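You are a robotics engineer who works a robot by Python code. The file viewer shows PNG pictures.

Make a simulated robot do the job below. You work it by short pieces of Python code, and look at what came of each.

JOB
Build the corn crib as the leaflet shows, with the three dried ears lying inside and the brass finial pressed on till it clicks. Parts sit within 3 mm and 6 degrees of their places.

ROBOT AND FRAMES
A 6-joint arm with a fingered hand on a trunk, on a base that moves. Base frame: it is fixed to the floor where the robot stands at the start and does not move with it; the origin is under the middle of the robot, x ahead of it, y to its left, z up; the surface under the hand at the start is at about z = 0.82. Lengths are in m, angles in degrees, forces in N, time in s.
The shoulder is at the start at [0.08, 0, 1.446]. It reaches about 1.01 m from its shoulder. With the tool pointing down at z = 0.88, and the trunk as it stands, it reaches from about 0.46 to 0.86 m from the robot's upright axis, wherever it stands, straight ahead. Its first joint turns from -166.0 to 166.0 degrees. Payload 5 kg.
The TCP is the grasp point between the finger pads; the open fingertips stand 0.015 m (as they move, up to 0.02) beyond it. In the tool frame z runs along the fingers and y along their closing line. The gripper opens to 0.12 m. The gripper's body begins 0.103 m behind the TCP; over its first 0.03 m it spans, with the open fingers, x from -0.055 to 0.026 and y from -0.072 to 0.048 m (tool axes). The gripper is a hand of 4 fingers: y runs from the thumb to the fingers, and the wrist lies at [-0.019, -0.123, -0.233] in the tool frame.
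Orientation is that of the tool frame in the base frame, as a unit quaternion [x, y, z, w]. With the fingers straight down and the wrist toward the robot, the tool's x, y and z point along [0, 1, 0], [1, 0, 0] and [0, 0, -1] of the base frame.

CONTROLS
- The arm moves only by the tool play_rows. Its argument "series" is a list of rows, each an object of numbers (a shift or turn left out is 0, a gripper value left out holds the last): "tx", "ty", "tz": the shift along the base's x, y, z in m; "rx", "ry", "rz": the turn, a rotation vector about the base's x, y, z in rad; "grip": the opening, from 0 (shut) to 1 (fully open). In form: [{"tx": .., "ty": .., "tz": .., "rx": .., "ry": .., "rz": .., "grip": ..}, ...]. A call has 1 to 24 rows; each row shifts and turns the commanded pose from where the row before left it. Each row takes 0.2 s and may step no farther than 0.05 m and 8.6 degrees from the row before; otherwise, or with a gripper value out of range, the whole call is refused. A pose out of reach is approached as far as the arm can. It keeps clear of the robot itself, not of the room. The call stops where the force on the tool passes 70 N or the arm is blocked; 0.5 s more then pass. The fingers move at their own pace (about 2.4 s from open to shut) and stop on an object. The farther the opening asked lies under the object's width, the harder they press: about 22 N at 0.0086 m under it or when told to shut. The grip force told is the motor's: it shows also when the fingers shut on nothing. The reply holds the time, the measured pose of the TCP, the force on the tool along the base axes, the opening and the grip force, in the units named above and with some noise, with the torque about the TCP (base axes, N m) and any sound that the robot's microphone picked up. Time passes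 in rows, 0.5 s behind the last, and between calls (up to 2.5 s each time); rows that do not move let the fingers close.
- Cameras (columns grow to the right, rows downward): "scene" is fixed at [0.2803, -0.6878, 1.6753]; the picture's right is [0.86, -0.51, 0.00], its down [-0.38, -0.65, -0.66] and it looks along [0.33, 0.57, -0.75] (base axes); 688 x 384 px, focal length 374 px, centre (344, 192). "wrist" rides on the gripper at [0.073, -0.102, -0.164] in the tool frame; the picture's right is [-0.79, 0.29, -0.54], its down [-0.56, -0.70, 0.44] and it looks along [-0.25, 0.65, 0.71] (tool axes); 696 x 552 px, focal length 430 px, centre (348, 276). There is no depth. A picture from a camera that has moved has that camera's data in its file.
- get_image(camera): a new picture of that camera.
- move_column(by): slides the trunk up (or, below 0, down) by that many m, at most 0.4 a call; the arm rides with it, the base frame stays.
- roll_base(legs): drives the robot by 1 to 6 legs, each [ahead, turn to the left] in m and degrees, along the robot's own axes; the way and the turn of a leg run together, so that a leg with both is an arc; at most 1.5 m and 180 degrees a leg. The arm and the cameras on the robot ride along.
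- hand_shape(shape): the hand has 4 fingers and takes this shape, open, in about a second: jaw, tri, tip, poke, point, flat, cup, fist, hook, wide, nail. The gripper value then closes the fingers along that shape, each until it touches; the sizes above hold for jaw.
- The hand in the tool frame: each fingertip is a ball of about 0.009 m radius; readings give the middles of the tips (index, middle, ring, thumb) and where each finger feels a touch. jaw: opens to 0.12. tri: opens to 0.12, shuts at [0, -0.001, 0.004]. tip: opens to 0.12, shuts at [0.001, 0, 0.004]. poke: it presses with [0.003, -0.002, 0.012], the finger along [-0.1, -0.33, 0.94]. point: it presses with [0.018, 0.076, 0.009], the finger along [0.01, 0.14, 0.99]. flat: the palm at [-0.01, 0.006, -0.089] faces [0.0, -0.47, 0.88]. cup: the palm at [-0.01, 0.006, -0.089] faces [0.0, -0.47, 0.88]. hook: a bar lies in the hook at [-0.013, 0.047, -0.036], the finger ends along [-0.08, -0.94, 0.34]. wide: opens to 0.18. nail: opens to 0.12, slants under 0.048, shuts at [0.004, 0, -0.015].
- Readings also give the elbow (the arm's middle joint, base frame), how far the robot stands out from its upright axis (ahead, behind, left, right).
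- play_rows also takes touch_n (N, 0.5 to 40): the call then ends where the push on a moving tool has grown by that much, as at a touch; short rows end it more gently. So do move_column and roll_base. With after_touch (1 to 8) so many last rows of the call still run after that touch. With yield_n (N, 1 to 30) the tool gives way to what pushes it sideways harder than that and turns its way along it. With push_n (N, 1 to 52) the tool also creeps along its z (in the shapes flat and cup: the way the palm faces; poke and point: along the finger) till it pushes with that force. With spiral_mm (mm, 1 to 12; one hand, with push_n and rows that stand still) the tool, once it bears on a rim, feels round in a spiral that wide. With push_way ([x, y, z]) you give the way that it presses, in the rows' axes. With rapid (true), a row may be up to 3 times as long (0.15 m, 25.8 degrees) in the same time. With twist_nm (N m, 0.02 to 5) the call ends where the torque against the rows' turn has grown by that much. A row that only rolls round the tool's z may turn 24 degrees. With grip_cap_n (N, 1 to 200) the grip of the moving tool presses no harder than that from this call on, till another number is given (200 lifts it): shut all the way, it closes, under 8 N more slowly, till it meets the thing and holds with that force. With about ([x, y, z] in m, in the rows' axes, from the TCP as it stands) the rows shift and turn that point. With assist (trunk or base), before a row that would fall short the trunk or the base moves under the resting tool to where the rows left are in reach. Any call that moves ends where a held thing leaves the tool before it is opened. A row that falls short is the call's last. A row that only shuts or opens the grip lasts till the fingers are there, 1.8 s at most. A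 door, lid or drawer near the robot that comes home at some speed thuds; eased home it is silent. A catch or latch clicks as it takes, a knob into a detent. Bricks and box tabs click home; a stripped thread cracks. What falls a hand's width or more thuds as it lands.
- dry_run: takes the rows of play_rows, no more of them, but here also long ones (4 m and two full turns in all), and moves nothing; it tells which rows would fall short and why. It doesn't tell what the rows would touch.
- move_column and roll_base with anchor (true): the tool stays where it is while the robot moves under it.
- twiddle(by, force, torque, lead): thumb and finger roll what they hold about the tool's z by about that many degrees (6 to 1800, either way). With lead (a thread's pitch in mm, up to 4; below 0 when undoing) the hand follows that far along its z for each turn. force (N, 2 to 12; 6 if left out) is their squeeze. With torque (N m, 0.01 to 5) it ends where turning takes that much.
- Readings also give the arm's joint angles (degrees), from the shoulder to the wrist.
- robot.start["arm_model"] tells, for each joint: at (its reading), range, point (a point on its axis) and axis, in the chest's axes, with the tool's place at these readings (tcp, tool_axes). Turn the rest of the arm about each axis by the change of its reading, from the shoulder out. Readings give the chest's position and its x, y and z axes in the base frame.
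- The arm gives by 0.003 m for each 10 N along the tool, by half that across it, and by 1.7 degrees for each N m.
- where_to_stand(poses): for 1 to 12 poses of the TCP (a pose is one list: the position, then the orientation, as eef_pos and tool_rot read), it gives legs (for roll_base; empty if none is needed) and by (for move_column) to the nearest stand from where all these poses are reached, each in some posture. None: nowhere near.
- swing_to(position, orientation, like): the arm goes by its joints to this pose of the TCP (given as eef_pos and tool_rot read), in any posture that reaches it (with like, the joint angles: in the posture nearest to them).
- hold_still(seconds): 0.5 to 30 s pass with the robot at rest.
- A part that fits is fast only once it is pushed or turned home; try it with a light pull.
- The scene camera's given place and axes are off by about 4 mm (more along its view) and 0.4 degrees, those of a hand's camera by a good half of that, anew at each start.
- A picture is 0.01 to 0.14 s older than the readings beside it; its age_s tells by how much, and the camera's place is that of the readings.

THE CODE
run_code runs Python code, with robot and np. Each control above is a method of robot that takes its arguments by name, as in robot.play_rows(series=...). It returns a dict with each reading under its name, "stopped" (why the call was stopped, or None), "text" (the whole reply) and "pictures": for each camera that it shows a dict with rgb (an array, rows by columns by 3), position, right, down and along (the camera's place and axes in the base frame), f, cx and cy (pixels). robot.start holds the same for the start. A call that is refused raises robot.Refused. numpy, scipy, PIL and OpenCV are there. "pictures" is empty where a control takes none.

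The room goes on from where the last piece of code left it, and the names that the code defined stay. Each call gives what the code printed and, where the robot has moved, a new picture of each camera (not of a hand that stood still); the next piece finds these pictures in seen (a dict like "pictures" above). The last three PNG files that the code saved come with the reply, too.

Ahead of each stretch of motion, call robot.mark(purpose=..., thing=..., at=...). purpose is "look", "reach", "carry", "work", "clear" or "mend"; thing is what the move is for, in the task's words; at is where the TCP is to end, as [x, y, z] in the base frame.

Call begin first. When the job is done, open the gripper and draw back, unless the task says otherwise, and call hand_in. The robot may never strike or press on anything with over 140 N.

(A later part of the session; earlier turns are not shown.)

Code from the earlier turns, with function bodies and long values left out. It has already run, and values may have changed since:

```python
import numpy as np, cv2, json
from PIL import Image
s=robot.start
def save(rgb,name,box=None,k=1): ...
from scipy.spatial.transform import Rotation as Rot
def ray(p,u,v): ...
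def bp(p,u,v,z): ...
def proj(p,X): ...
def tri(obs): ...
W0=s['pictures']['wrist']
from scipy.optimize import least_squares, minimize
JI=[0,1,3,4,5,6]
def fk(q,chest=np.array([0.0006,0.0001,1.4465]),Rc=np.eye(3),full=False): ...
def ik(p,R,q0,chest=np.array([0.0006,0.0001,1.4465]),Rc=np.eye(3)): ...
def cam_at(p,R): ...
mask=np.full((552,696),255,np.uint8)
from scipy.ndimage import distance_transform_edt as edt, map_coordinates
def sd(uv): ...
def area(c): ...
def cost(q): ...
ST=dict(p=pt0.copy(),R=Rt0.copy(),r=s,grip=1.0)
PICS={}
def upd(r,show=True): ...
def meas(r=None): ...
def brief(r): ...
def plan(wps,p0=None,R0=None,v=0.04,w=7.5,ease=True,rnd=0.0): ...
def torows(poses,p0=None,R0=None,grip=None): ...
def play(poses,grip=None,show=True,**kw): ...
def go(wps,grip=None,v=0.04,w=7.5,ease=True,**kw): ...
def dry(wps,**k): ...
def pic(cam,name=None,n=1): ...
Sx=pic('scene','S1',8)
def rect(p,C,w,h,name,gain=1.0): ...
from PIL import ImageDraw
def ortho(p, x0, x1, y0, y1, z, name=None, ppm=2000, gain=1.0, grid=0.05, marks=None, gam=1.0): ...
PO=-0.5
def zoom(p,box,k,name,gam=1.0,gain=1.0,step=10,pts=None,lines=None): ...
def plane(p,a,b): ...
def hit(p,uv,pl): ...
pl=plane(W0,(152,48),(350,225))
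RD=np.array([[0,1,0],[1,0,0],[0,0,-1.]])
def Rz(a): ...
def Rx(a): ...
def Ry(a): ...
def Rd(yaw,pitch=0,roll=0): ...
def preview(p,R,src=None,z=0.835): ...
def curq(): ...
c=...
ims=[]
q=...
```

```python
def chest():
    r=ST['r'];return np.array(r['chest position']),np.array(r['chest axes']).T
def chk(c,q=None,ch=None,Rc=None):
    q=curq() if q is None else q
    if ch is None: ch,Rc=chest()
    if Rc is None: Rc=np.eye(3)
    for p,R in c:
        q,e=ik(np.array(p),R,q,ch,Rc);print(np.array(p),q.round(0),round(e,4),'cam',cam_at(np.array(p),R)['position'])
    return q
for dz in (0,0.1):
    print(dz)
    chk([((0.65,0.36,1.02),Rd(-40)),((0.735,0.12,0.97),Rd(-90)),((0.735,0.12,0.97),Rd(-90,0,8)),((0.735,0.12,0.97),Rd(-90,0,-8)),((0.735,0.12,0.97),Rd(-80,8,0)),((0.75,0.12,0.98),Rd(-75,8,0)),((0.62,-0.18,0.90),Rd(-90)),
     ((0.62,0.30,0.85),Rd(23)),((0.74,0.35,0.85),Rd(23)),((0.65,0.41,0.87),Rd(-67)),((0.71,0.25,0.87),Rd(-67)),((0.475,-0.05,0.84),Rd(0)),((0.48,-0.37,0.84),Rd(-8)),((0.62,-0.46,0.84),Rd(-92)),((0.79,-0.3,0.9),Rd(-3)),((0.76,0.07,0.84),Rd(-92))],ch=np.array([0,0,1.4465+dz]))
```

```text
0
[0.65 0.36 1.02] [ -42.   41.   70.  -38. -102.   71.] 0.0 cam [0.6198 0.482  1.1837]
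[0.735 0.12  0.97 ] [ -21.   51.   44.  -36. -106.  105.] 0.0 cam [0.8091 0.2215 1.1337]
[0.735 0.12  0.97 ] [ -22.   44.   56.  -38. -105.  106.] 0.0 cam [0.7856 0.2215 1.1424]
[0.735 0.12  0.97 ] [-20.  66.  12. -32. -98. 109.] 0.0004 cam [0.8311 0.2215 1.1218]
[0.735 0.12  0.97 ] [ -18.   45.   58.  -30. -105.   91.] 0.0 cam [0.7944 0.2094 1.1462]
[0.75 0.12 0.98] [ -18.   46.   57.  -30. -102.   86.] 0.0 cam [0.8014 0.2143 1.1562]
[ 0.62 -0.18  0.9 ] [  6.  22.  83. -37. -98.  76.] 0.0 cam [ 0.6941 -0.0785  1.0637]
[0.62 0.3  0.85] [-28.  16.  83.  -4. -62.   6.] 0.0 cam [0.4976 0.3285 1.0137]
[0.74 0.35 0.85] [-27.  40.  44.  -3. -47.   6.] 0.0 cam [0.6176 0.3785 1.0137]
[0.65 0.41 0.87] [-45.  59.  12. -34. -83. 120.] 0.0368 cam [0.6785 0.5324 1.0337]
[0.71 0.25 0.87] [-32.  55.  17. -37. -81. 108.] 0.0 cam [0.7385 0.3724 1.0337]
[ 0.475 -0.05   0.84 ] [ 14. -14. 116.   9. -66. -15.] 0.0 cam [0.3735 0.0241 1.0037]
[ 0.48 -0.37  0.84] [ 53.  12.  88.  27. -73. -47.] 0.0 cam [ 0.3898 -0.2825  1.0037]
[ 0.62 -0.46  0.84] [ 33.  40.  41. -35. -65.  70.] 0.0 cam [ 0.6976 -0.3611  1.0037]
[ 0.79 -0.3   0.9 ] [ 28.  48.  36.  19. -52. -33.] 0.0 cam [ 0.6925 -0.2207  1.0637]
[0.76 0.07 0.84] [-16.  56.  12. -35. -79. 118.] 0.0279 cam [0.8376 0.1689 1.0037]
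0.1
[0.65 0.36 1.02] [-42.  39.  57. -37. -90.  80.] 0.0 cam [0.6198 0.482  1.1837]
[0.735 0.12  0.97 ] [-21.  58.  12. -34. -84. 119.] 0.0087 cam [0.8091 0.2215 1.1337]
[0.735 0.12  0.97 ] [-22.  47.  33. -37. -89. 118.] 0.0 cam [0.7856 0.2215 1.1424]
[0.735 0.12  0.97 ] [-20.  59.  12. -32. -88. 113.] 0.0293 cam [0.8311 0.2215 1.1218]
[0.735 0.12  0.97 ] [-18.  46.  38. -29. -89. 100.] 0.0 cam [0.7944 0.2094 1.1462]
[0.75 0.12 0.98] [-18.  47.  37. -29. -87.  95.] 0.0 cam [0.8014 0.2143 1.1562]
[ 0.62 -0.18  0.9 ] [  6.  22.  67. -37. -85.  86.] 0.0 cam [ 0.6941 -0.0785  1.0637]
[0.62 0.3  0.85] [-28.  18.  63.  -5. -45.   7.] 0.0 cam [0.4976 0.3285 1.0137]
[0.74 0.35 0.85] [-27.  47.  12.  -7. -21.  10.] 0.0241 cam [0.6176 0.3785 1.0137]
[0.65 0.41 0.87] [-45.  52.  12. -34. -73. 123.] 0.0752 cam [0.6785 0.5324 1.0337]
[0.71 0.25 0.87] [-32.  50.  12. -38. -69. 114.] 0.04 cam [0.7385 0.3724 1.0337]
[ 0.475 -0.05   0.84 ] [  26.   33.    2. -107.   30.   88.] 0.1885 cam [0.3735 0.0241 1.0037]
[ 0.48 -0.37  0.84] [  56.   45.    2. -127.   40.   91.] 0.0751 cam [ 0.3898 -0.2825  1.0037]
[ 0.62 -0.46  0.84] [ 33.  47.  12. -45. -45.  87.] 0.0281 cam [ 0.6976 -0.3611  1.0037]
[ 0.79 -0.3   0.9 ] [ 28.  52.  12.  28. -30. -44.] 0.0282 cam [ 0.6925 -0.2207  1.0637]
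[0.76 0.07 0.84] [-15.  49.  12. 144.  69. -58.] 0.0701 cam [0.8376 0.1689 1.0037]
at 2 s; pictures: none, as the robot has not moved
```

```python
robot.mark(purpose='reach',thing='brown log',at=[0.62,-0.18,0.84])
upd(robot.hand_shape(shape='tri'))
r=go([((0.65,0.36,1.02),Rd(-40))],grip=0.3)
print(r['fingertips'])
def snap(name,n=4):
    r=robot.hold_still(seconds=0.5) if False else None
    rs=[robot.get_image(camera='wrist') for _ in range(n)]
    ps=[x['pictures']['wrist'] for x in rs];p=dict(ps[-1])
    p['rgb']=np.mean([x['rgb'].astype('float32') for x in ps[1:]],0)
    p['all']=[(x['position'],x['right'],x['along']) for x in ps]
    p['r']={k:v for k,v in rs[-1].items() if k!='pictures'}
    PICS[name]=p;return p
W=snap('W2');print(W['all'],W['r'].keys())
zoom(W,(0,150,450,552),3,'a.png',step=20)
```

```text
t=2.6 p=[0.514, 0.4534, 1.1346] F=[0.5, -0.3, 0.6] T=[0.0, 0.01, 0.0] w=0.1185 gf=0.0 q=[-45.5, 29.3, 0.0, 111.9, -7.5, -101.5, 36.1] stop=None | 
t=4.8 p=[0.6501, 0.3617, 1.0228] F=[0.1, -0.2, 0.5] T=[0.02, 0.04, 0.0] w=0.0353 gf=0.0 q=[-42.4, 41.5, 0.0, 70.2, -37.5, -102.8, 70.7] stop=None | joints allow a turn about the tool's z of: [40.0, -170.0]
[[0.0102, 0.0258, 0.0052], [-0.0117, 0.0269, 0.0051], [-0.0326, -0.0082, -0.065], [-0.0006, -0.0286, 0.0038]]
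[(array([0.6185, 0.4826, 1.1868]), array([-0.2809, -0.7919,  0.5422]), array([ 0.3381, -0.6103, -0.7163])), (array([0.6185, 0.4826, 1.1868]), array([-0.2809, -0.7919,  0.5422]), array([ 0.3381, -0.6103, -0.7163])), (array([0.6185, 0.4826, 1.1868]), array([-0.2809, -0.7919,  0.5422]), array([ 0.3381, -0.6103, -0.7163])), (array([0.6185, 0.4826, 1.1868]), array([-0.2809, -0.7919,  0.5422]), array([ 0.3381, -0.6103, -0.7163]))] dict_keys(['stopped', 'text', 'taken'])
at 5 s; pictures: scene, wrist, a.png
```

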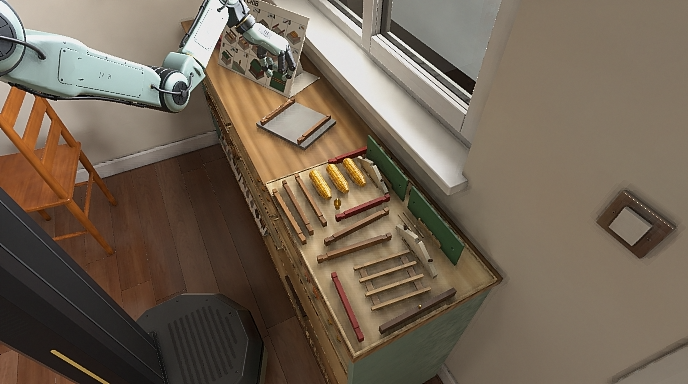

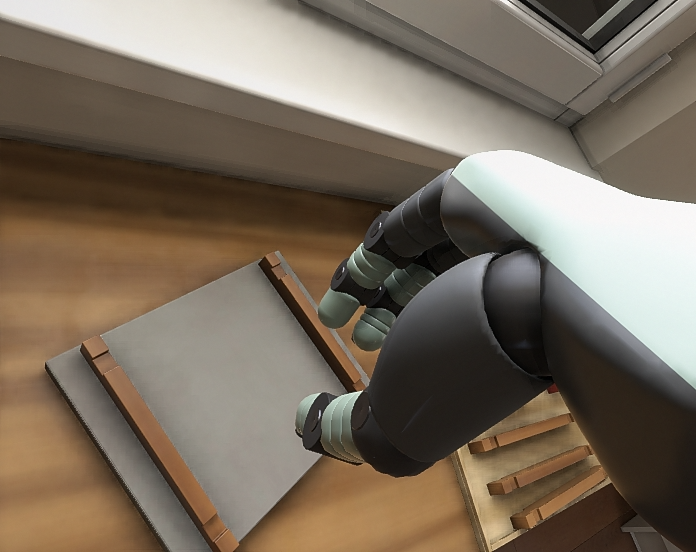

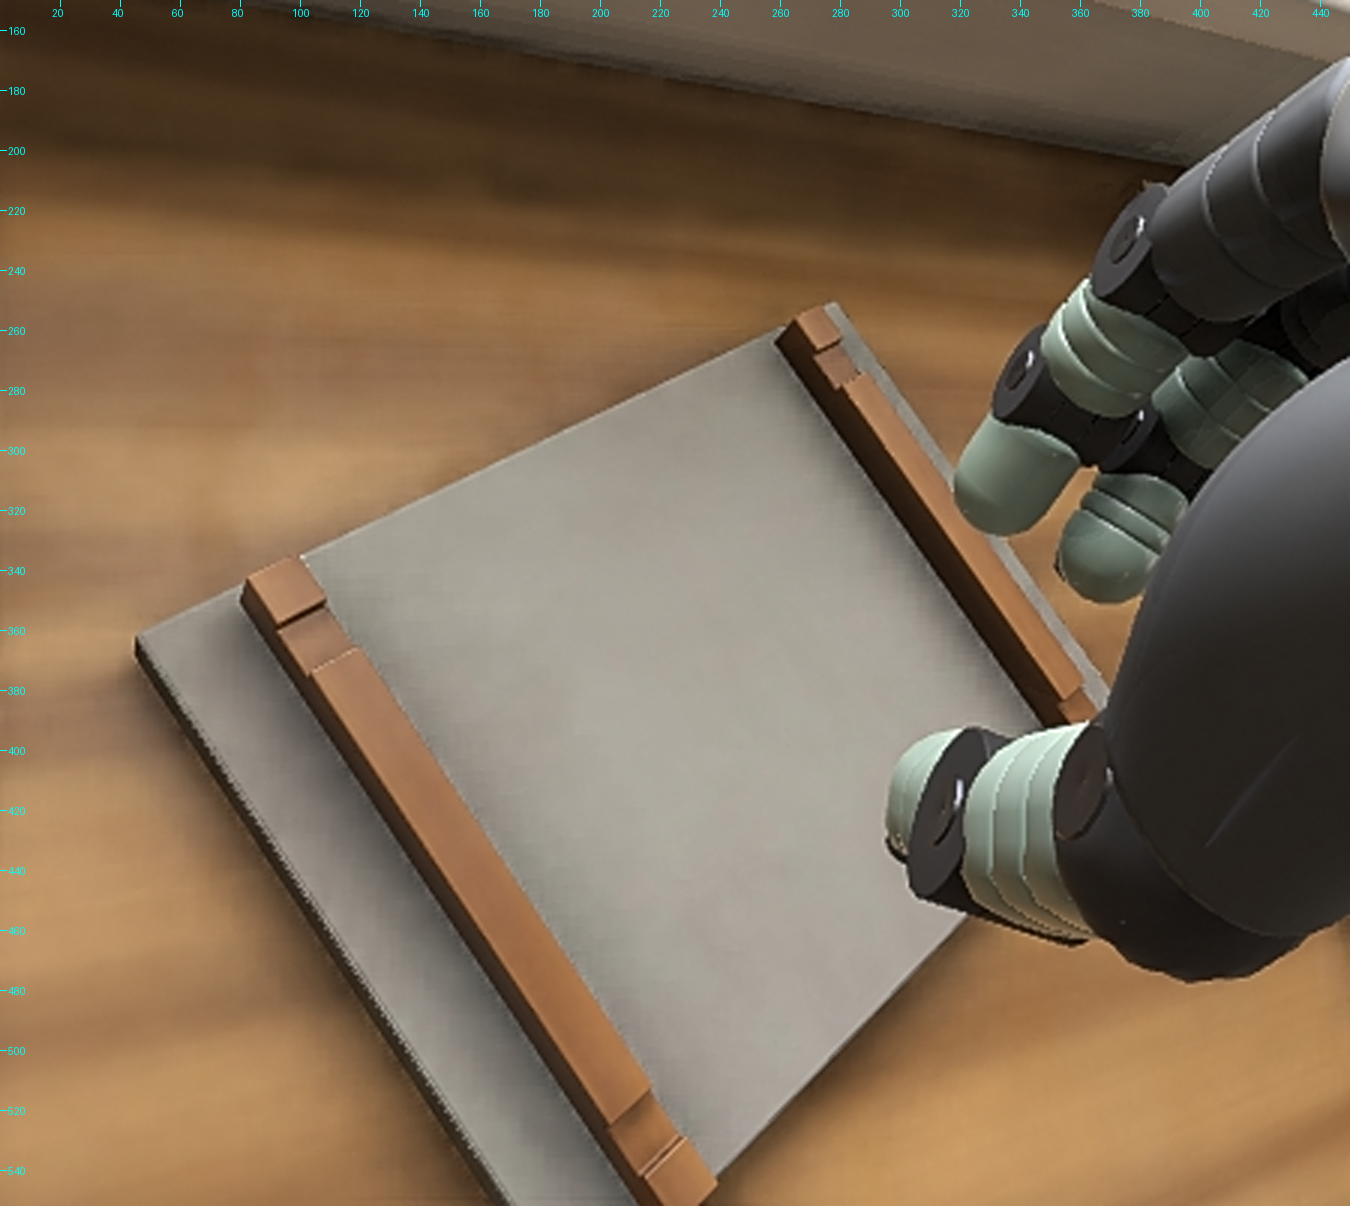

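```python
W2=PICS['W2'];W1=PICS['W1'];W0=PICS['W0']
pl=plane(W2,(0,24),(440,169))
print(hit(Sx,(320+1040/8,125+500/8),pl),hit(Sx,(320+560/8,125+0),pl),hit(W0,(152,46),pl),hit(W0,(370,227),pl))
r=go([((0.735,0.13,0.975),Rd(-88))])
W3=snap('W3')
zoom(W3,(0,60,460,552),3,'a.png',step=20,gam=0.8)
```

```text
[ 0.907  -0.22    0.8796] [0.8864 0.0569 0.924 ] [0.9146 0.5762 0.9522] [-5.8856  2.3647  6.7311]
t=7.0 p=[0.7348, 0.1289, 0.9779] F=[0.6, 0.2, -0.5] T=[-0.02, 0.01, 0.01] w=0.0356 gf=0.0 q=[-21.6, 50.2, 0.0, 45.6, -36.2, -106.3, 102.4] stop=None | joints allow a turn about the tool's z of: [10.0, -190.0]
at 7 s; pictures: scene, wrist, a.png
```

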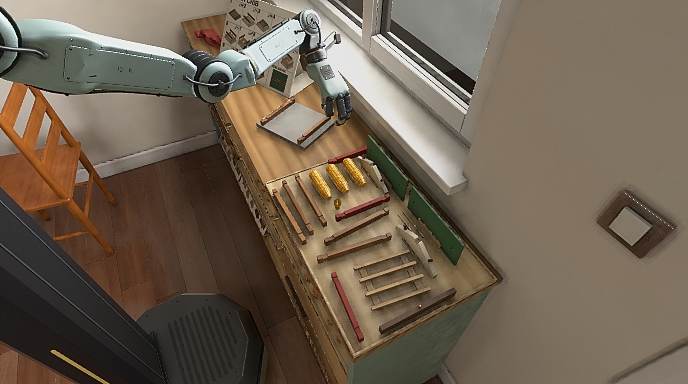

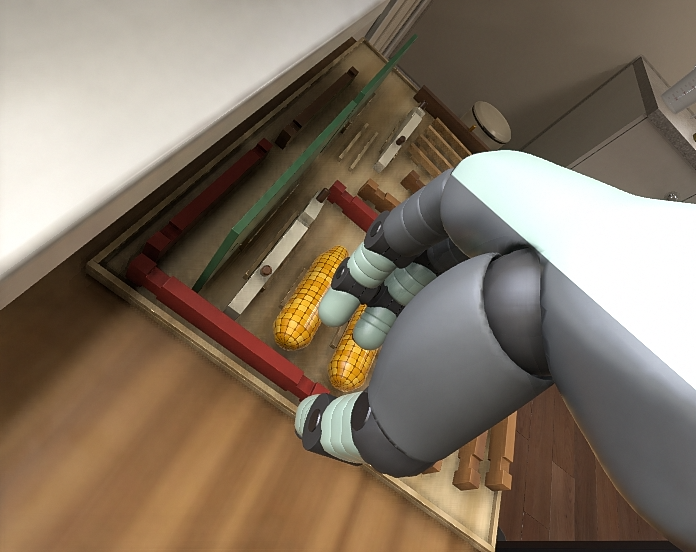

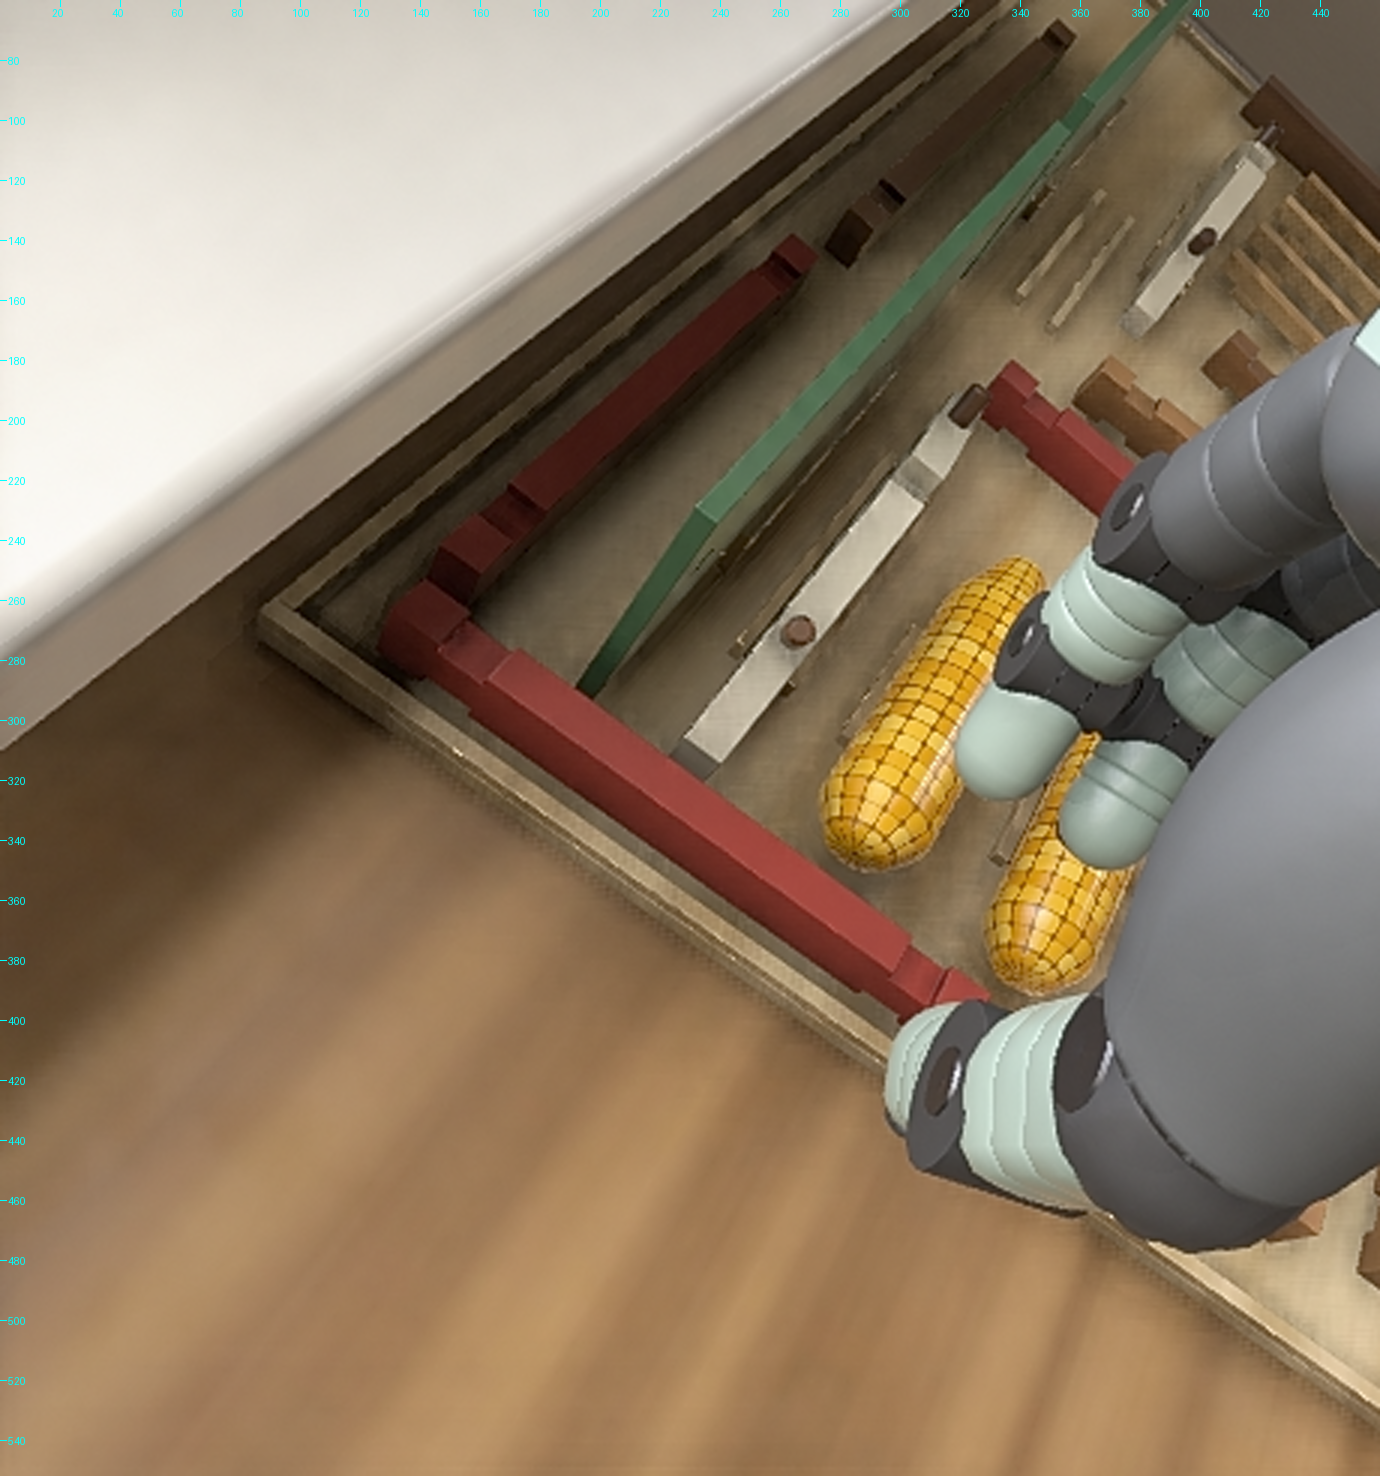

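```python
pl=plane(W3,(0,275),(320,36))
print(hit(Sx,(320+1040/8,125+500/8),pl),hit(Sx,(320+560/8,125+0),pl),hit(W0,(152,46),pl),hit(W2,(0,24),pl),hit(W2,(440,169),pl))
r=go([((0.64,-0.13,0.945),Rd(-88))],grip=0.25)
W4=snap('W4')
zoom(W4,(0,0,520,480),3,'a.png',step=20,gam=0.8)
```

```text
[ 0.8607 -0.2545  0.9384] [0.8673 0.0335 0.9476] [0.871  0.5564 0.9875] [0.8718 0.4873 0.9786] [0.8725 0.0854 0.9382]
t=8.9 p=[0.6403, -0.1313, 0.9466] F=[-0.7, 0.6, 1.5] T=[0.01, -0.01, -0.01] w=0.0311 gf=0.1 q=[1.1, 24.7, 0.0, 86.6, -38.2, -105.0, 74.5] stop=None | joints allow a turn about the tool's z of: [20.0, -190.0]
at 9 s; pictures: scene, wrist, a.png
```

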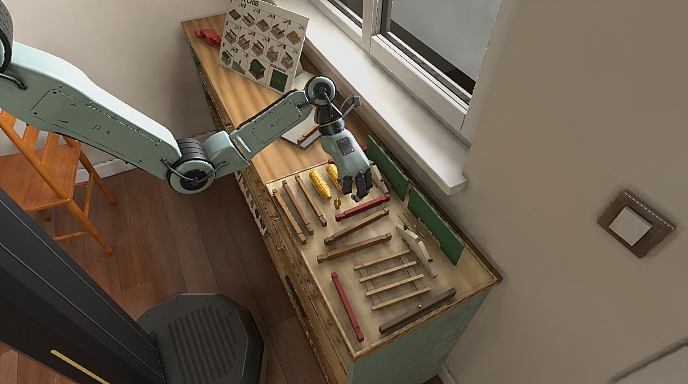

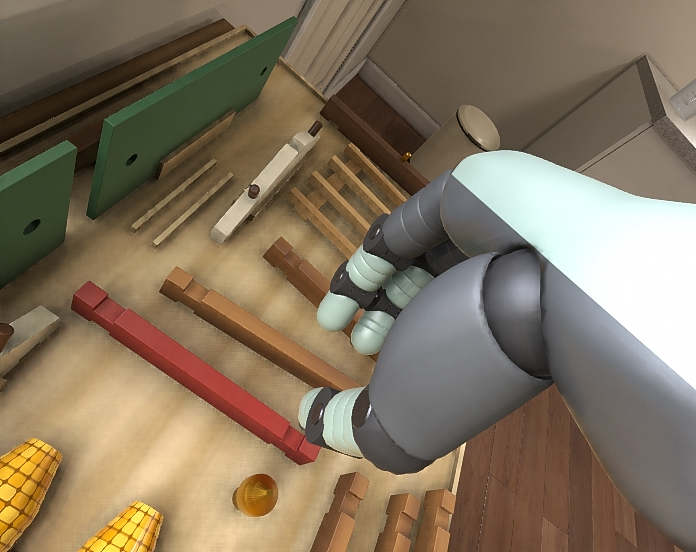

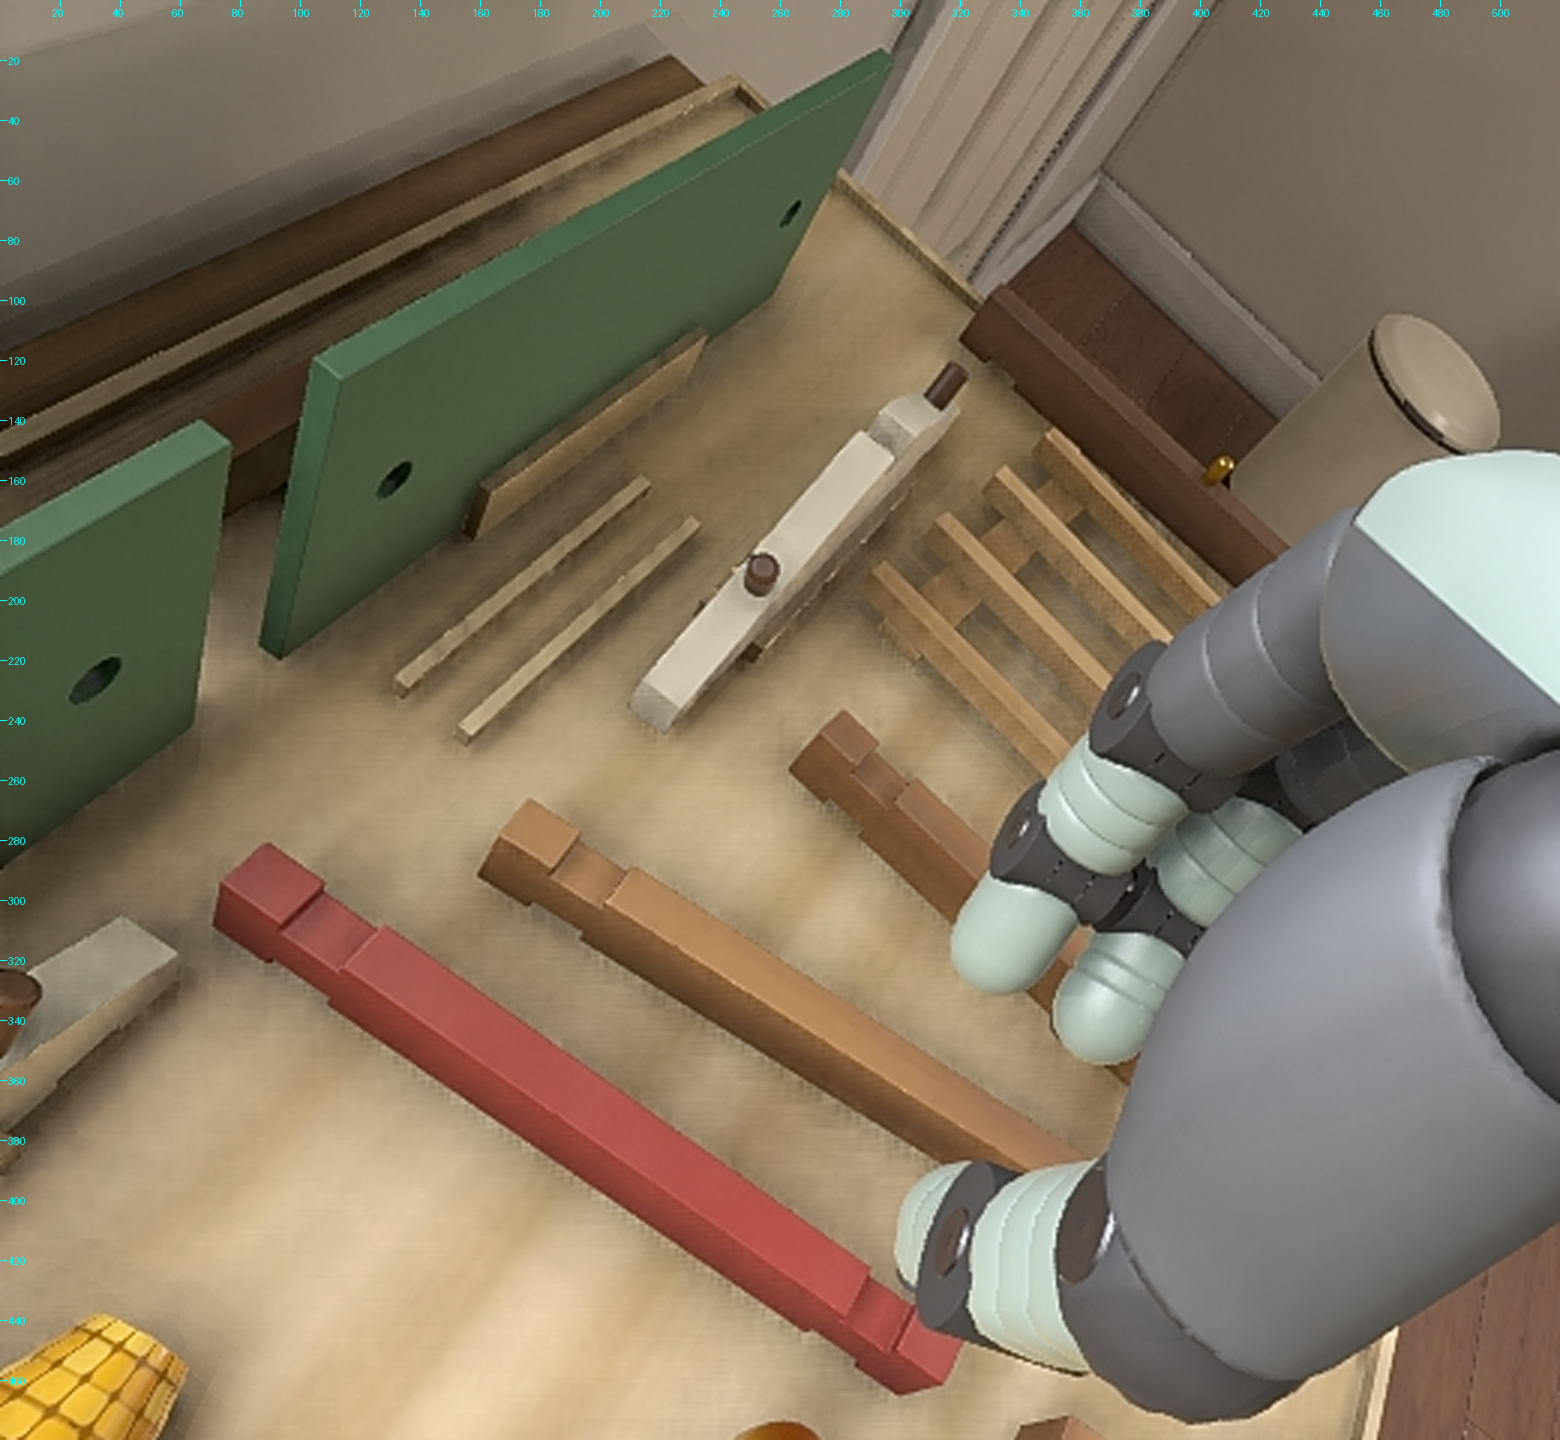

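```python
W4=PICS['W4']
def z0(a,b): return (W0,40+a/4,280+b/4)
def z2(a,b): return (W2,a/3,150+b/3)
def z3(a,b): return (W3,a/3,60+b/3)
def z4(a,b): return (W4,a/3,b/3)
for n,o in dict(sFL=[z0(272,55),z2(137,637)],sFR=[z0(1090,202),z2(836,302)],e1=[z0(380,52),z2(243,582)],e2=[z0(430,60),z2(297,556)],n1=[z0(367,106),z2(278,624)],n2=[z0(418,115),z2(326,598)],n3=[z0(235,737),z2(611,1120)],n4=[z0(300,737),z2(652,1086)],r1=[z0(1022,176),z2(790,320)],r2=[z0(1060,178),z2(820,306)],
  red1=[z3(1012,360),z4(268,843)],br1=[z3(1110,357),z4(530,798)],br2=[z3(1240,330),z4(843,710)],
  redS=[z4(268,843),(W0,470+560/8,430+624/8)],p1=[z3(1068,128),z4(230,445)],p2=[z3(1095,103),z4(340,378)],p1b=[z4(230,445),(W0,470+1062/8,430+478/8)],p2b=[z4(340,378),(W0,470+1165/8,430+552/8)]).items():
    print(n,*tri(o))
```

```text
sFL [0.7207 0.4688 0.8425] [array([ 1.2, -0.4]), array([-1.1,  1.4])]
sFR [0.8096 0.2704 0.8446] [array([ 0.5, -0.5]), array([-0.3,  0.7])]
e1 [0.726  0.4492 0.8604] [array([ 0.3, -0.1]), array([-0.3,  0.3])]
e2 [0.7294 0.4389 0.8641] [array([ 0.7, -0.3]), array([-0.6,  0.9])]
n1 [0.715  0.4434 0.8583] [array([ 1.5, -0.6]), array([-1.2,  1.8])]
n2 [0.7199 0.4334 0.8579] [array([ 1.6, -0.7]), array([-1.2,  2. ])]
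n3 [0.593  0.3882 0.8574] [array([ 2.5, -1.1]), array([-1.5,  2.8])]
n4 [0.5972 0.3783 0.8587] [array([ 1.7, -0.8]), array([-1.,  2.])]
r1 [0.7962 0.2959 0.8566] [array([ 0.4, -0.3]), array([-0.2,  0.5])]
r2 [0.7987 0.2872 0.8622] [array([ 0.2, -0.2]), array([-0.1,  0.3])]
red1 [ 0.767  -0.141   0.8496] [array([-0.2, -0.6]), array([0.6, 1. ])]
br1 [ 0.7356 -0.1816  0.8491] [array([-0.4, -0.9]), array([0.8, 1.5])]
br2 [ 0.6904 -0.2561  0.8503] [array([-0.3, -0.8]), array([0.6, 1.2])]
redS [ 0.7749 -0.149   0.8297] [array([-5.4, -1.5]), array([0.5, 2.4])]
p1 [ 0.7994 -0.1625  0.9204] [array([0.1, 0.6]), array([-0.4, -1.3])]
p2 [ 0.7976 -0.1859  0.9214] [array([ 0. , -0.1]), array([0.1, 0.2])]
p1b [ 0.8044 -0.1692  0.9101] [array([-1.4, -0.8]), array([0.1, 0.6])]
p2b [ 0.803  -0.1944  0.9113] [array([-1.1, -0.6]), array([0.1, 0.5])]
at 9 s; pictures: none, as the robot has not moved
```

```python
lib=r'''
from scipy.ndimage import gaussian_filter
P={}      # all parameters
OBJ={}    # name -> function(P) -> list of prisms (profile Nx2 in x,z ; y0,y1 ; R ; t)
def pose6(P,n):
    R=Rot.from_euler('ZYX',[P[n+'.yaw'],P.get(n+'.pitch',0),P.get(n+'.roll',0)],degrees=True).as_matrix()
    return R,np.array([P[n+'.x'],P[n+'.y'],P.get(n+'.z',P['tray'])])
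def logprof(L,c,h,nw,nd,bottom=True):
    a,b=c-nw/2,c+nw/2
    top=[(L/2,h),(b,h),(b,h-nd),(a,h-nd),(a,h),(-a,h),(-a,h-nd),(-b,h-nd),(-b,h),(-L/2,h)]
    bot=[(-L/2,0),(-b,0),(-b,nd),(-a,nd),(-a,0),(a,0),(a,nd),(b,nd),(b,0),(L/2,0)] if bottom else [(-L/2,0),(L/2,0)]
    return np.array(top+bot)
def boxprof(x0,x1,z0,z1): return np.array([(x1,z1),(x0,z1),(x0,z0),(x1,z0)])
def edges_of(prisms):
    E=[]
    for pr,y0,y1,R,t in prisms:
        n=len(pr);A=np.c_[pr[:,0],np.full(n,y0),pr[:,1]]@R.T+t;B=np.c_[pr[:,0],np.full(n,y1),pr[:,1]]@R.T+t
        E.append(np.stack([A,np.roll(A,-1,0)],1));E.append(np.stack([B,np.roll(B,-1,0)],1));E.append(np.stack([A,B],1))
    return np.concatenate(E)
def inpoly(x,z,pr):
    ins=np.zeros(len(x),bool)
    for (x1,z1),(x2,z2) in zip(pr,np.roll(pr,-1,0)):
        if z1!=z2: ins^=((z1>z)!=(z2>z))&(x<(x2-x1)*(z-z1)/(z2-z1)+x1)
    return ins
def occluded(X,C,prisms,eps=4e-4):
    occ=np.zeros(len(X),bool)
    for pr,y0,y1,R,t in prisms:
        o=(X-t)@R;d=(C-t)@R-o;d/=np.linalg.norm(d,axis=1)[:,None]
        for y in(y0,y1):
            s_=(y-o[:,1])/np.where(abs(d[:,1])<1e-9,1e-9,d[:,1]);h=o+d*s_[:,None]
            occ|=(s_>eps)&inpoly(h[:,0],h[:,2],pr)
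        for a,b in zip(pr,np.roll(pr,-1,0)):
            e=b-a;den=d[:,0]*e[1]-d[:,2]*e[0];den=np.where(abs(den)<1e-12,1e-12,den)
            s_=((a[0]-o[:,0])*e[1]-(a[1]-o[:,2])*e[0])/den;u=((a[0]-o[:,0])*d[:,2]-(a[1]-o[:,2])*d[:,0])/den
            y=o[:,1]+s_*d[:,1];occ|=(s_>eps)&(u>=0)&(u<=1)&(y>=y0)&(y<=y1)
    return occ
def cam(name,P_=None):
    Q=P_ or P;p=PICS[name];k='wc' if p['cx']==348 else 'sc'
    C=np.stack([p['right'],p['down'],p['along']],1);U,_,Vt=np.linalg.svd(C);C=U@Vt
    dp=np.array([Q.get(k+'.'+a,0)+Q.get(name+'.'+a,0) for a in('tx','ty','tz')]);dr=np.radians([Q.get(k+'.'+a,0)+Q.get(name+'.'+a,0) for a in('rx','ry','rz')])
    C2=C@Rot.from_rotvec(dr).as_matrix()
    return dict(position=p['position']+C@dp,right=C2[:,0],down=C2[:,1],along=C2[:,2],f=p['f']*(1+Q.get(k+'.df',0)),cx=p['cx'],cy=p['cy'],rgb=p['rgb'])
def toolcam(P_=None):
    PICS['_t']=dict(cam_at(np.zeros(3),np.eye(3)),rgb=None);return cam('_t',P_)
def handmask(tips):
    m=np.full((552,696),255,np.uint8)
    cv2.fillPoly(m,[np.array([(358,468),(345,415),(365,365),(410,300),(385,215),(448,166),(480,146),(530,148),(600,186),(696,194),(696,552),(645,552),(548,388),(420,480),(385,478)])],0)
    c=toolcam();uv=proj(c,np.array(tips))
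    for i,(base,r) in enumerate([((400,225),26),((420,280),26),((440,300),24),((380,435),40)]):
        a=tuple(int(x) for x in uv[i]);cv2.line(m,a,base,0,44);cv2.line(m,((a[0]+2*base[0])//3,(a[1]+2*base[1])//3),base,0,2*r)
    if True:
        a=uv[3];cv2.line(m,(int(a[0]+14),int(a[1]+18)),(360,440),0,58)
        a=uv[0];cv2.line(m,(int(a[0]+6),int(a[1]-24)),(385,228),0,40)
    return m
def prisms_in(name,objs,Q=None):
    Q=Q or P;return [pr for o in objs for pr in OBJ[o](Q)]
def samples(name,obj,occl,step=2.5):
    c=cam(name);E=edges_of(OBJ[obj](P));idx=[];ts=[]
    ok=((E-c['position'])@c['along']).min(1)>0.03
    uv=proj(c,E);Ln=np.linalg.norm(uv[:,1]-uv[:,0],axis=1)
    for i in np.where(ok&(Ln>3.5))[0]:
        n=int(min(40,max(2,(Ln[i]-3)/step)));m=1.5/Ln[i]
        idx+=[i]*n;ts+=list(np.linspace(m,1-m,n))
    idx=np.array(idx,int);ts=np.array(ts)
    if len(idx)==0: return idx,ts,np.zeros((0,2)),np.zeros((0,2))
    X=E[idx,0]+(E[idx,1]-E[idx,0])*ts[:,None];q=proj(c,X);H,Wd=c['rgb'].shape[:2]
    k=(q[:,0]>4)&(q[:,0]<Wd-4)&(q[:,1]>4)&(q[:,1]<H-4)
    m=PICS[name].get('mask')
    if m is not None: k[k]&=m[q[k,1].astype(int),q[k,0].astype(int)]>0
    if k.any(): k[k]&=~occluded(X[k],c['position'],occl)
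    T=(uv[idx,1]-uv[idx,0])/Ln[idx,None]
    return idx[k],ts[k],q[k],T[k]
def measure(name,q,T,rng_,thr=2.5):
    p=PICS[name]
    if 'g' not in p: p['g']=gaussian_filter(np.asarray(p['rgb'],float),(0.55,0.55,0))
    N=np.c_[-T[:,1],T[:,0]];ds=np.arange(-rng_-0.5,rng_+0.51,0.25);prof=0
    for a in(-1,0,1):
        U=q[:,None]+N[:,None]*ds[None,:,None]+a*T[:,None]-0.5
        prof=prof+np.stack([map_coordinates(p['g'][...,k],[U[...,1],U[...,0]],order=1,mode='nearest') for k in range(3)],-1)/3
    G=np.linalg.norm(prof[:,4:]-prof[:,:-4],axis=-1);d=ds[2:-2]
    pk=np.zeros_like(G,bool);pk[:,1:-1]=(G[:,1:-1]>=G[:,:-2])&(G[:,1:-1]>G[:,2:])
    sc=np.where(pk,G*np.exp(-d**2/(2*(rng_*0.6)**2)),0);j=sc.argmax(1);i=np.arange(len(q));ok=(sc[i,j]>0)&(G[i,j]>thr)
    j=np.clip(j,1,len(d)-2);a,b,c=G[i,j-1],G[i,j],G[i,j+1];off=np.clip(0.5*(a-c)/np.where(abs(a-2*b+c)<1e-9,-1e-9,a-2*b+c),-1,1)
    return q+N*(d[j]+off*0.25)[:,None],N,ok,np.clip(b/15,0.15,1)
def scale_of(k):
    a=k.split('.')[-1]
    return 1.0 if a in('yaw','pitch','roll','rx','ry','rz','ang') else (0.01 if a=='df' else 0.001)
def fit(views,free,prior={},rngs=(4,3,2,1.5,1.5),extra=None,verbose=True,occl={}):
    """views: {pic:[objs]}; prior: {key:(mean,sigma)}"""
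    for k in free: P.setdefault(k,0.0)
    scl=np.array([scale_of(k) for k in free]);x00=np.array([P[k] for k in free])/scl
    for rg in rngs:
        D=[]
        for v,objs in views.items():
            oc=prisms_in(v,list(objs)+list(occl.get(v,[])))
            for o in objs:
                idx,ts,q,T=samples(v,o,oc)
                if len(idx)==0: continue
                m,N,ok,w=measure(v,q,T,rg if PICS[v]['cx']==348 else min(rg,2.5))
                if ok.any(): D.append((v,o,idx[ok],ts[ok],m[ok],N[ok],w[ok]))
        def parts(x):
            Q=dict(P);Q.update(zip(free,x*scl));Es={o:edges_of(OBJ[o](Q)) for o in {d[1] for d in D}};Cs={v:cam(v,Q) for v in views};out=[]
            for v,o,idx,ts,m,N,w in D:
                E=Es[o];X=E[idx,0]+(E[idx,1]-E[idx,0])*ts[:,None];out.append(((proj(Cs[v],X)-m)*N).sum(1))
            return Q,out
        x=np.array([P[k] for k in free])/scl
        for it in range(4):
            Q,out=parts(x);r0=np.concatenate(out);w=np.concatenate([d[6] for d in D])
            sw=np.sqrt(w/(1+(r0/max(0.4,rg*0.25))**2))/0.8
            def f(x):
                Q,out=parts(x);e=[(Q[k]-a)/b for k,(a,b) in prior.items() if k in Q]
                return np.r_[np.concatenate(out)*sw,e,(x-x00)/30,extra(Q) if extra else []]
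            F=f(x)
            if it%2==0 or True: J=np.stack([(f(x+np.eye(len(x))[i]*0.01)-F)/0.01 for i in range(len(x))],1)
            H=J.T@J;dx=-np.linalg.solve(H+1e-6*np.eye(len(x)),J.T@F);x=x+dx
            if abs(dx).max()<0.03: break
        P.update(zip(free,(x*scl).tolist()))
    sg=np.sqrt(np.diag(np.linalg.inv(H)));Q,out=parts(x)
    if verbose:
        print('; '.join(f"{k}={P[k]*(1000 if s_==0.001 else 1):.{3 if s_==0.01 else 2}f}±{g:.2f}" for k,s_,g in zip(free,scl,sg)))
        print('  '.join(f"{d[0]}/{d[1]}:{len(o)},{np.median(abs(o)):.2f}" for d,o in zip(D,out)))
def overlay(name,objs,box=None,k=3,out='a.png',gam=0.8,occl=[],pad=15):
    oc=prisms_in(name,list(objs)+occl);pts=np.concatenate([samples(name,o,oc,step=2)[2] for o in objs])
    if box is None: box=(*(pts.min(0)-pad),*(pts.max(0)+pad))
    I=zoom(PICS[name],box,k,None,gam=gam,step=20);D=ImageDraw.Draw(I);x0,y0=max(0,int(box[0])),max(0,int(box[1]))
    for u,v in pts: a,b=(u-x0)*k,(v-y0)*k;D.ellipse([a-1,b-1,a+1,b+1],fill=(0,255,255))
    if out: I.save(out)
    return I
def addlog(n,kind,x,y,yaw,z=None):
    P.update({n+'.x':x,n+'.y':y,n+'.yaw':yaw})
    if z is not None: P[n+'.z']=z
    def f(Q,n=n,kind=kind):
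        R,t=pose6(Q,n);c=Q['cB'] if kind=='B' else Q['cR']
        return [(logprof(2*(c+Q['ov']),c,Q['h'],Q['nw'],Q['nd']),-Q['w']/2,Q['w']/2,R,t)]
    OBJ[n]=f
def slab(Q):
    R,t=pose6(Q,'slab');R2=R@Rz(90)   # slab x: along the sills, y: along the brown logs ; origin on the slab's top
    out=[(boxprof(-Q['sW']/2,Q['sW']/2,-Q['sT'],0),-Q['sL']/2,Q['sL']/2,R,t)]
    for s_ in(-1,1): out.append((logprof(2*(Q['cR']+Q['ov']),Q['cR'],Q['sh'],Q['nw'],Q['nd'],False),s_*Q['cB']-Q['w']/2,s_*Q['cB']+Q['w']/2,R,t))
    return out
OBJ['slab']=slab
'''
open('lib1.py','w').write(lib);exec(lib)
P.update({'tray':0.825,'cB':0.084,'cR':0.072,'ov':0.019,'h':0.018,'nw':0.014,'nd':0.003,'w':0.012,'sW':0.184,'sL':0.22,'sT':0.01,'sh':0.016,'slab.x':0.685,'slab.y':0.332,'slab.z':0.835,'slab.yaw':24})
tips0=s['fingertips']
PICS['W0']['mask']=mask;PICS['W1']['mask']=mask
for n in('W2','W3','W4'): PICS[n]['mask']=handmask([[0.0102, 0.0258, 0.0052], [-0.0117, 0.0269, 0.0051], [-0.0326, -0.0082, -0.065], [-0.0006, -0.0286, 0.0038]])
im=PICS['W4']['rgb'].copy();im[PICS['W4']['mask']==0]*=0.5;save(im,'b.png')
# point-based start
def z1(a,b): return (W1,a,b)
pts=[('W0',108,293.7,lambda Q:(Q['sW']/2,Q['sL']/2,0)),('W0',55.5,509.3,lambda Q:(-Q['sW']/2,Q['sL']/2,0)),('W0',312.5,330.5,lambda Q:(Q['sW']/2,-Q['sL']/2,0)),
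('W2',45.7,362.3,lambda Q:(Q['sW']/2,Q['sL']/2,0)),('W2',278.7,250.7,lambda Q:(Q['sW']/2,-Q['sL']/2,0)),('W1',525,517,lambda Q:(-Q['sW']/2,-Q['sL']/2,0)),('W1',349,338,lambda Q:(Q['sW']/2,Q['sL']/2,0)),
('S1',190+465/7,865/7,lambda Q:(-Q['sW']/2,Q['sL']/2,0)),('S1',190+803/7,1030/7,lambda Q:(-Q['sW']/2,-Q['sL']/2,0)),('S1',190+1022/7,850/7,lambda Q:(Q['sW']/2,-Q['sL']/2,0))]
def sp(sx,sy,k,sw): return lambda Q:(sx*(Q['cR']+{0:-Q['nw']/2,1:Q['nw']/2,2:Q['ov']}[k]),sy*Q['cB']+sw*Q['w']/2,Q['sh'])
for (zz,nm,L) in[(z0,'W0',[(380,52,1,1,2,1),(430,60,1,1,2,-1),(367,106,1,1,1,1),(418,115,1,1,1,-1),(235,737,-1,1,0,1),(300,737,-1,1,0,-1),(222,807,-1,1,1,1),(203,888,-1,1,2,1),(272,886,-1,1,2,-1),(1022,176,1,-1,2,1),(1060,178,1,-1,2,-1),(1023,263,1,-1,0,1)]),
 (z2,'W2',[(243,582,1,1,2,1),(297,556,1,1,2,-1),(278,624,1,1,1,1),(326,598,1,1,1,-1),(313,672,1,1,0,1),(360,647,1,1,0,-1),(611,1120,-1,1,0,1),(652,1086,-1,1,0,-1),(717,1183,-1,1,2,-1),(790,320,1,-1,2,1),(820,306,1,-1,2,-1),(1062,700,-1,-1,0,1)])]:
    for a,b,*k in L: pts.append((nm,*zz(a,b)[1:],sp(*k)))
CK=[k+'.'+a for k in('wc','sc') for a in('tx','ty','tz','rx','ry','rz')]
CPR={k:(0,(0.0025 if k[:2]=='wc' else 0.005) if k[3]=='t' else (0.25 if k[:2]=='wc' else 0.4)) for k in CK}
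fr=['cB','cR','ov','nw','w','sW','sL','sh','slab.x','slab.y','slab.z','slab.yaw']+CK
for k in CK:P[k]=0.
def f(x):
    Q=dict(P);Q.update(zip(fr,x));R,t=pose6(Q,'slab')
    return np.r_[np.concatenate([proj(cam(n,Q),R@np.array(g(Q))+t)-[u,v] for n,u,v,g in pts])/0.5,[(Q[k]-a)/b for k,(a,b) in CPR.items()]]
r=least_squares(f,[P[k] for k in fr],x_scale=[scale_of(k) for k in fr]);P.update(zip(fr,r.x.tolist()));print({k:round(P[k],4) for k in fr},r.fun.round(1))
overlay('W2',['slab'],k=4)
```

```text
{'cB': 0.0847, 'cR': 0.0676, 'ov': 0.0198, 'nw': 0.0131, 'w': 0.0113, 'sW': 0.1808, 'sL': 0.2223, 'sh': 0.0178, 'slab.x': 0.6826, 'slab.y': 0.3292, 'slab.z': 0.8389, 'slab.yaw': 24.3183, 'wc.tx': 0.0012, 'wc.ty': 0.0023, 'wc.tz': -0.0028, 'wc.rx': 0.0, 'wc.ry': 0.1415, 'wc.rz': -0.136, 'sc.tx': 0.0006, 'sc.ty': 0.0004, 'sc.tz': -0.0023, 'sc.rx': 0.2436, 'sc.ry': 0.1736, 'sc.rz': -0.1953} [-0.7 -0.1  0.6  0.1  0.1  1.   0.3  0.4 -0.3  0.5  0.6  0.4  0.4 -1.1 -0.1  0.1 -0.4  1.3  0.6 -1.5 -1.4  0.4 -0.7  1.3 -0.1 -1.1  0.5 -1.1  0.8
 -1.1  0.6 -0.9 -0.5  1.4  0.9  0.4  0.3  0.2 -0.1 -1.  -1.5  1.3 -0.5 -0.5  2.6 -2.6 -0.2 -1.1  0.4  1.1  1.1  1.8 -2.   0.6 -1.1 -0.3 -0.8  2.4
 -0.5 -0.8 -0.4 -0.6  2.1 -1.2 -0.9  0.  -0.3 -0.1  0.5  0.9 -1.1  0.   0.6 -0.5  0.1  0.1 -0.5  0.6  0.4 -0.5]
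at 9 s; pictures: b.png, a.png
```

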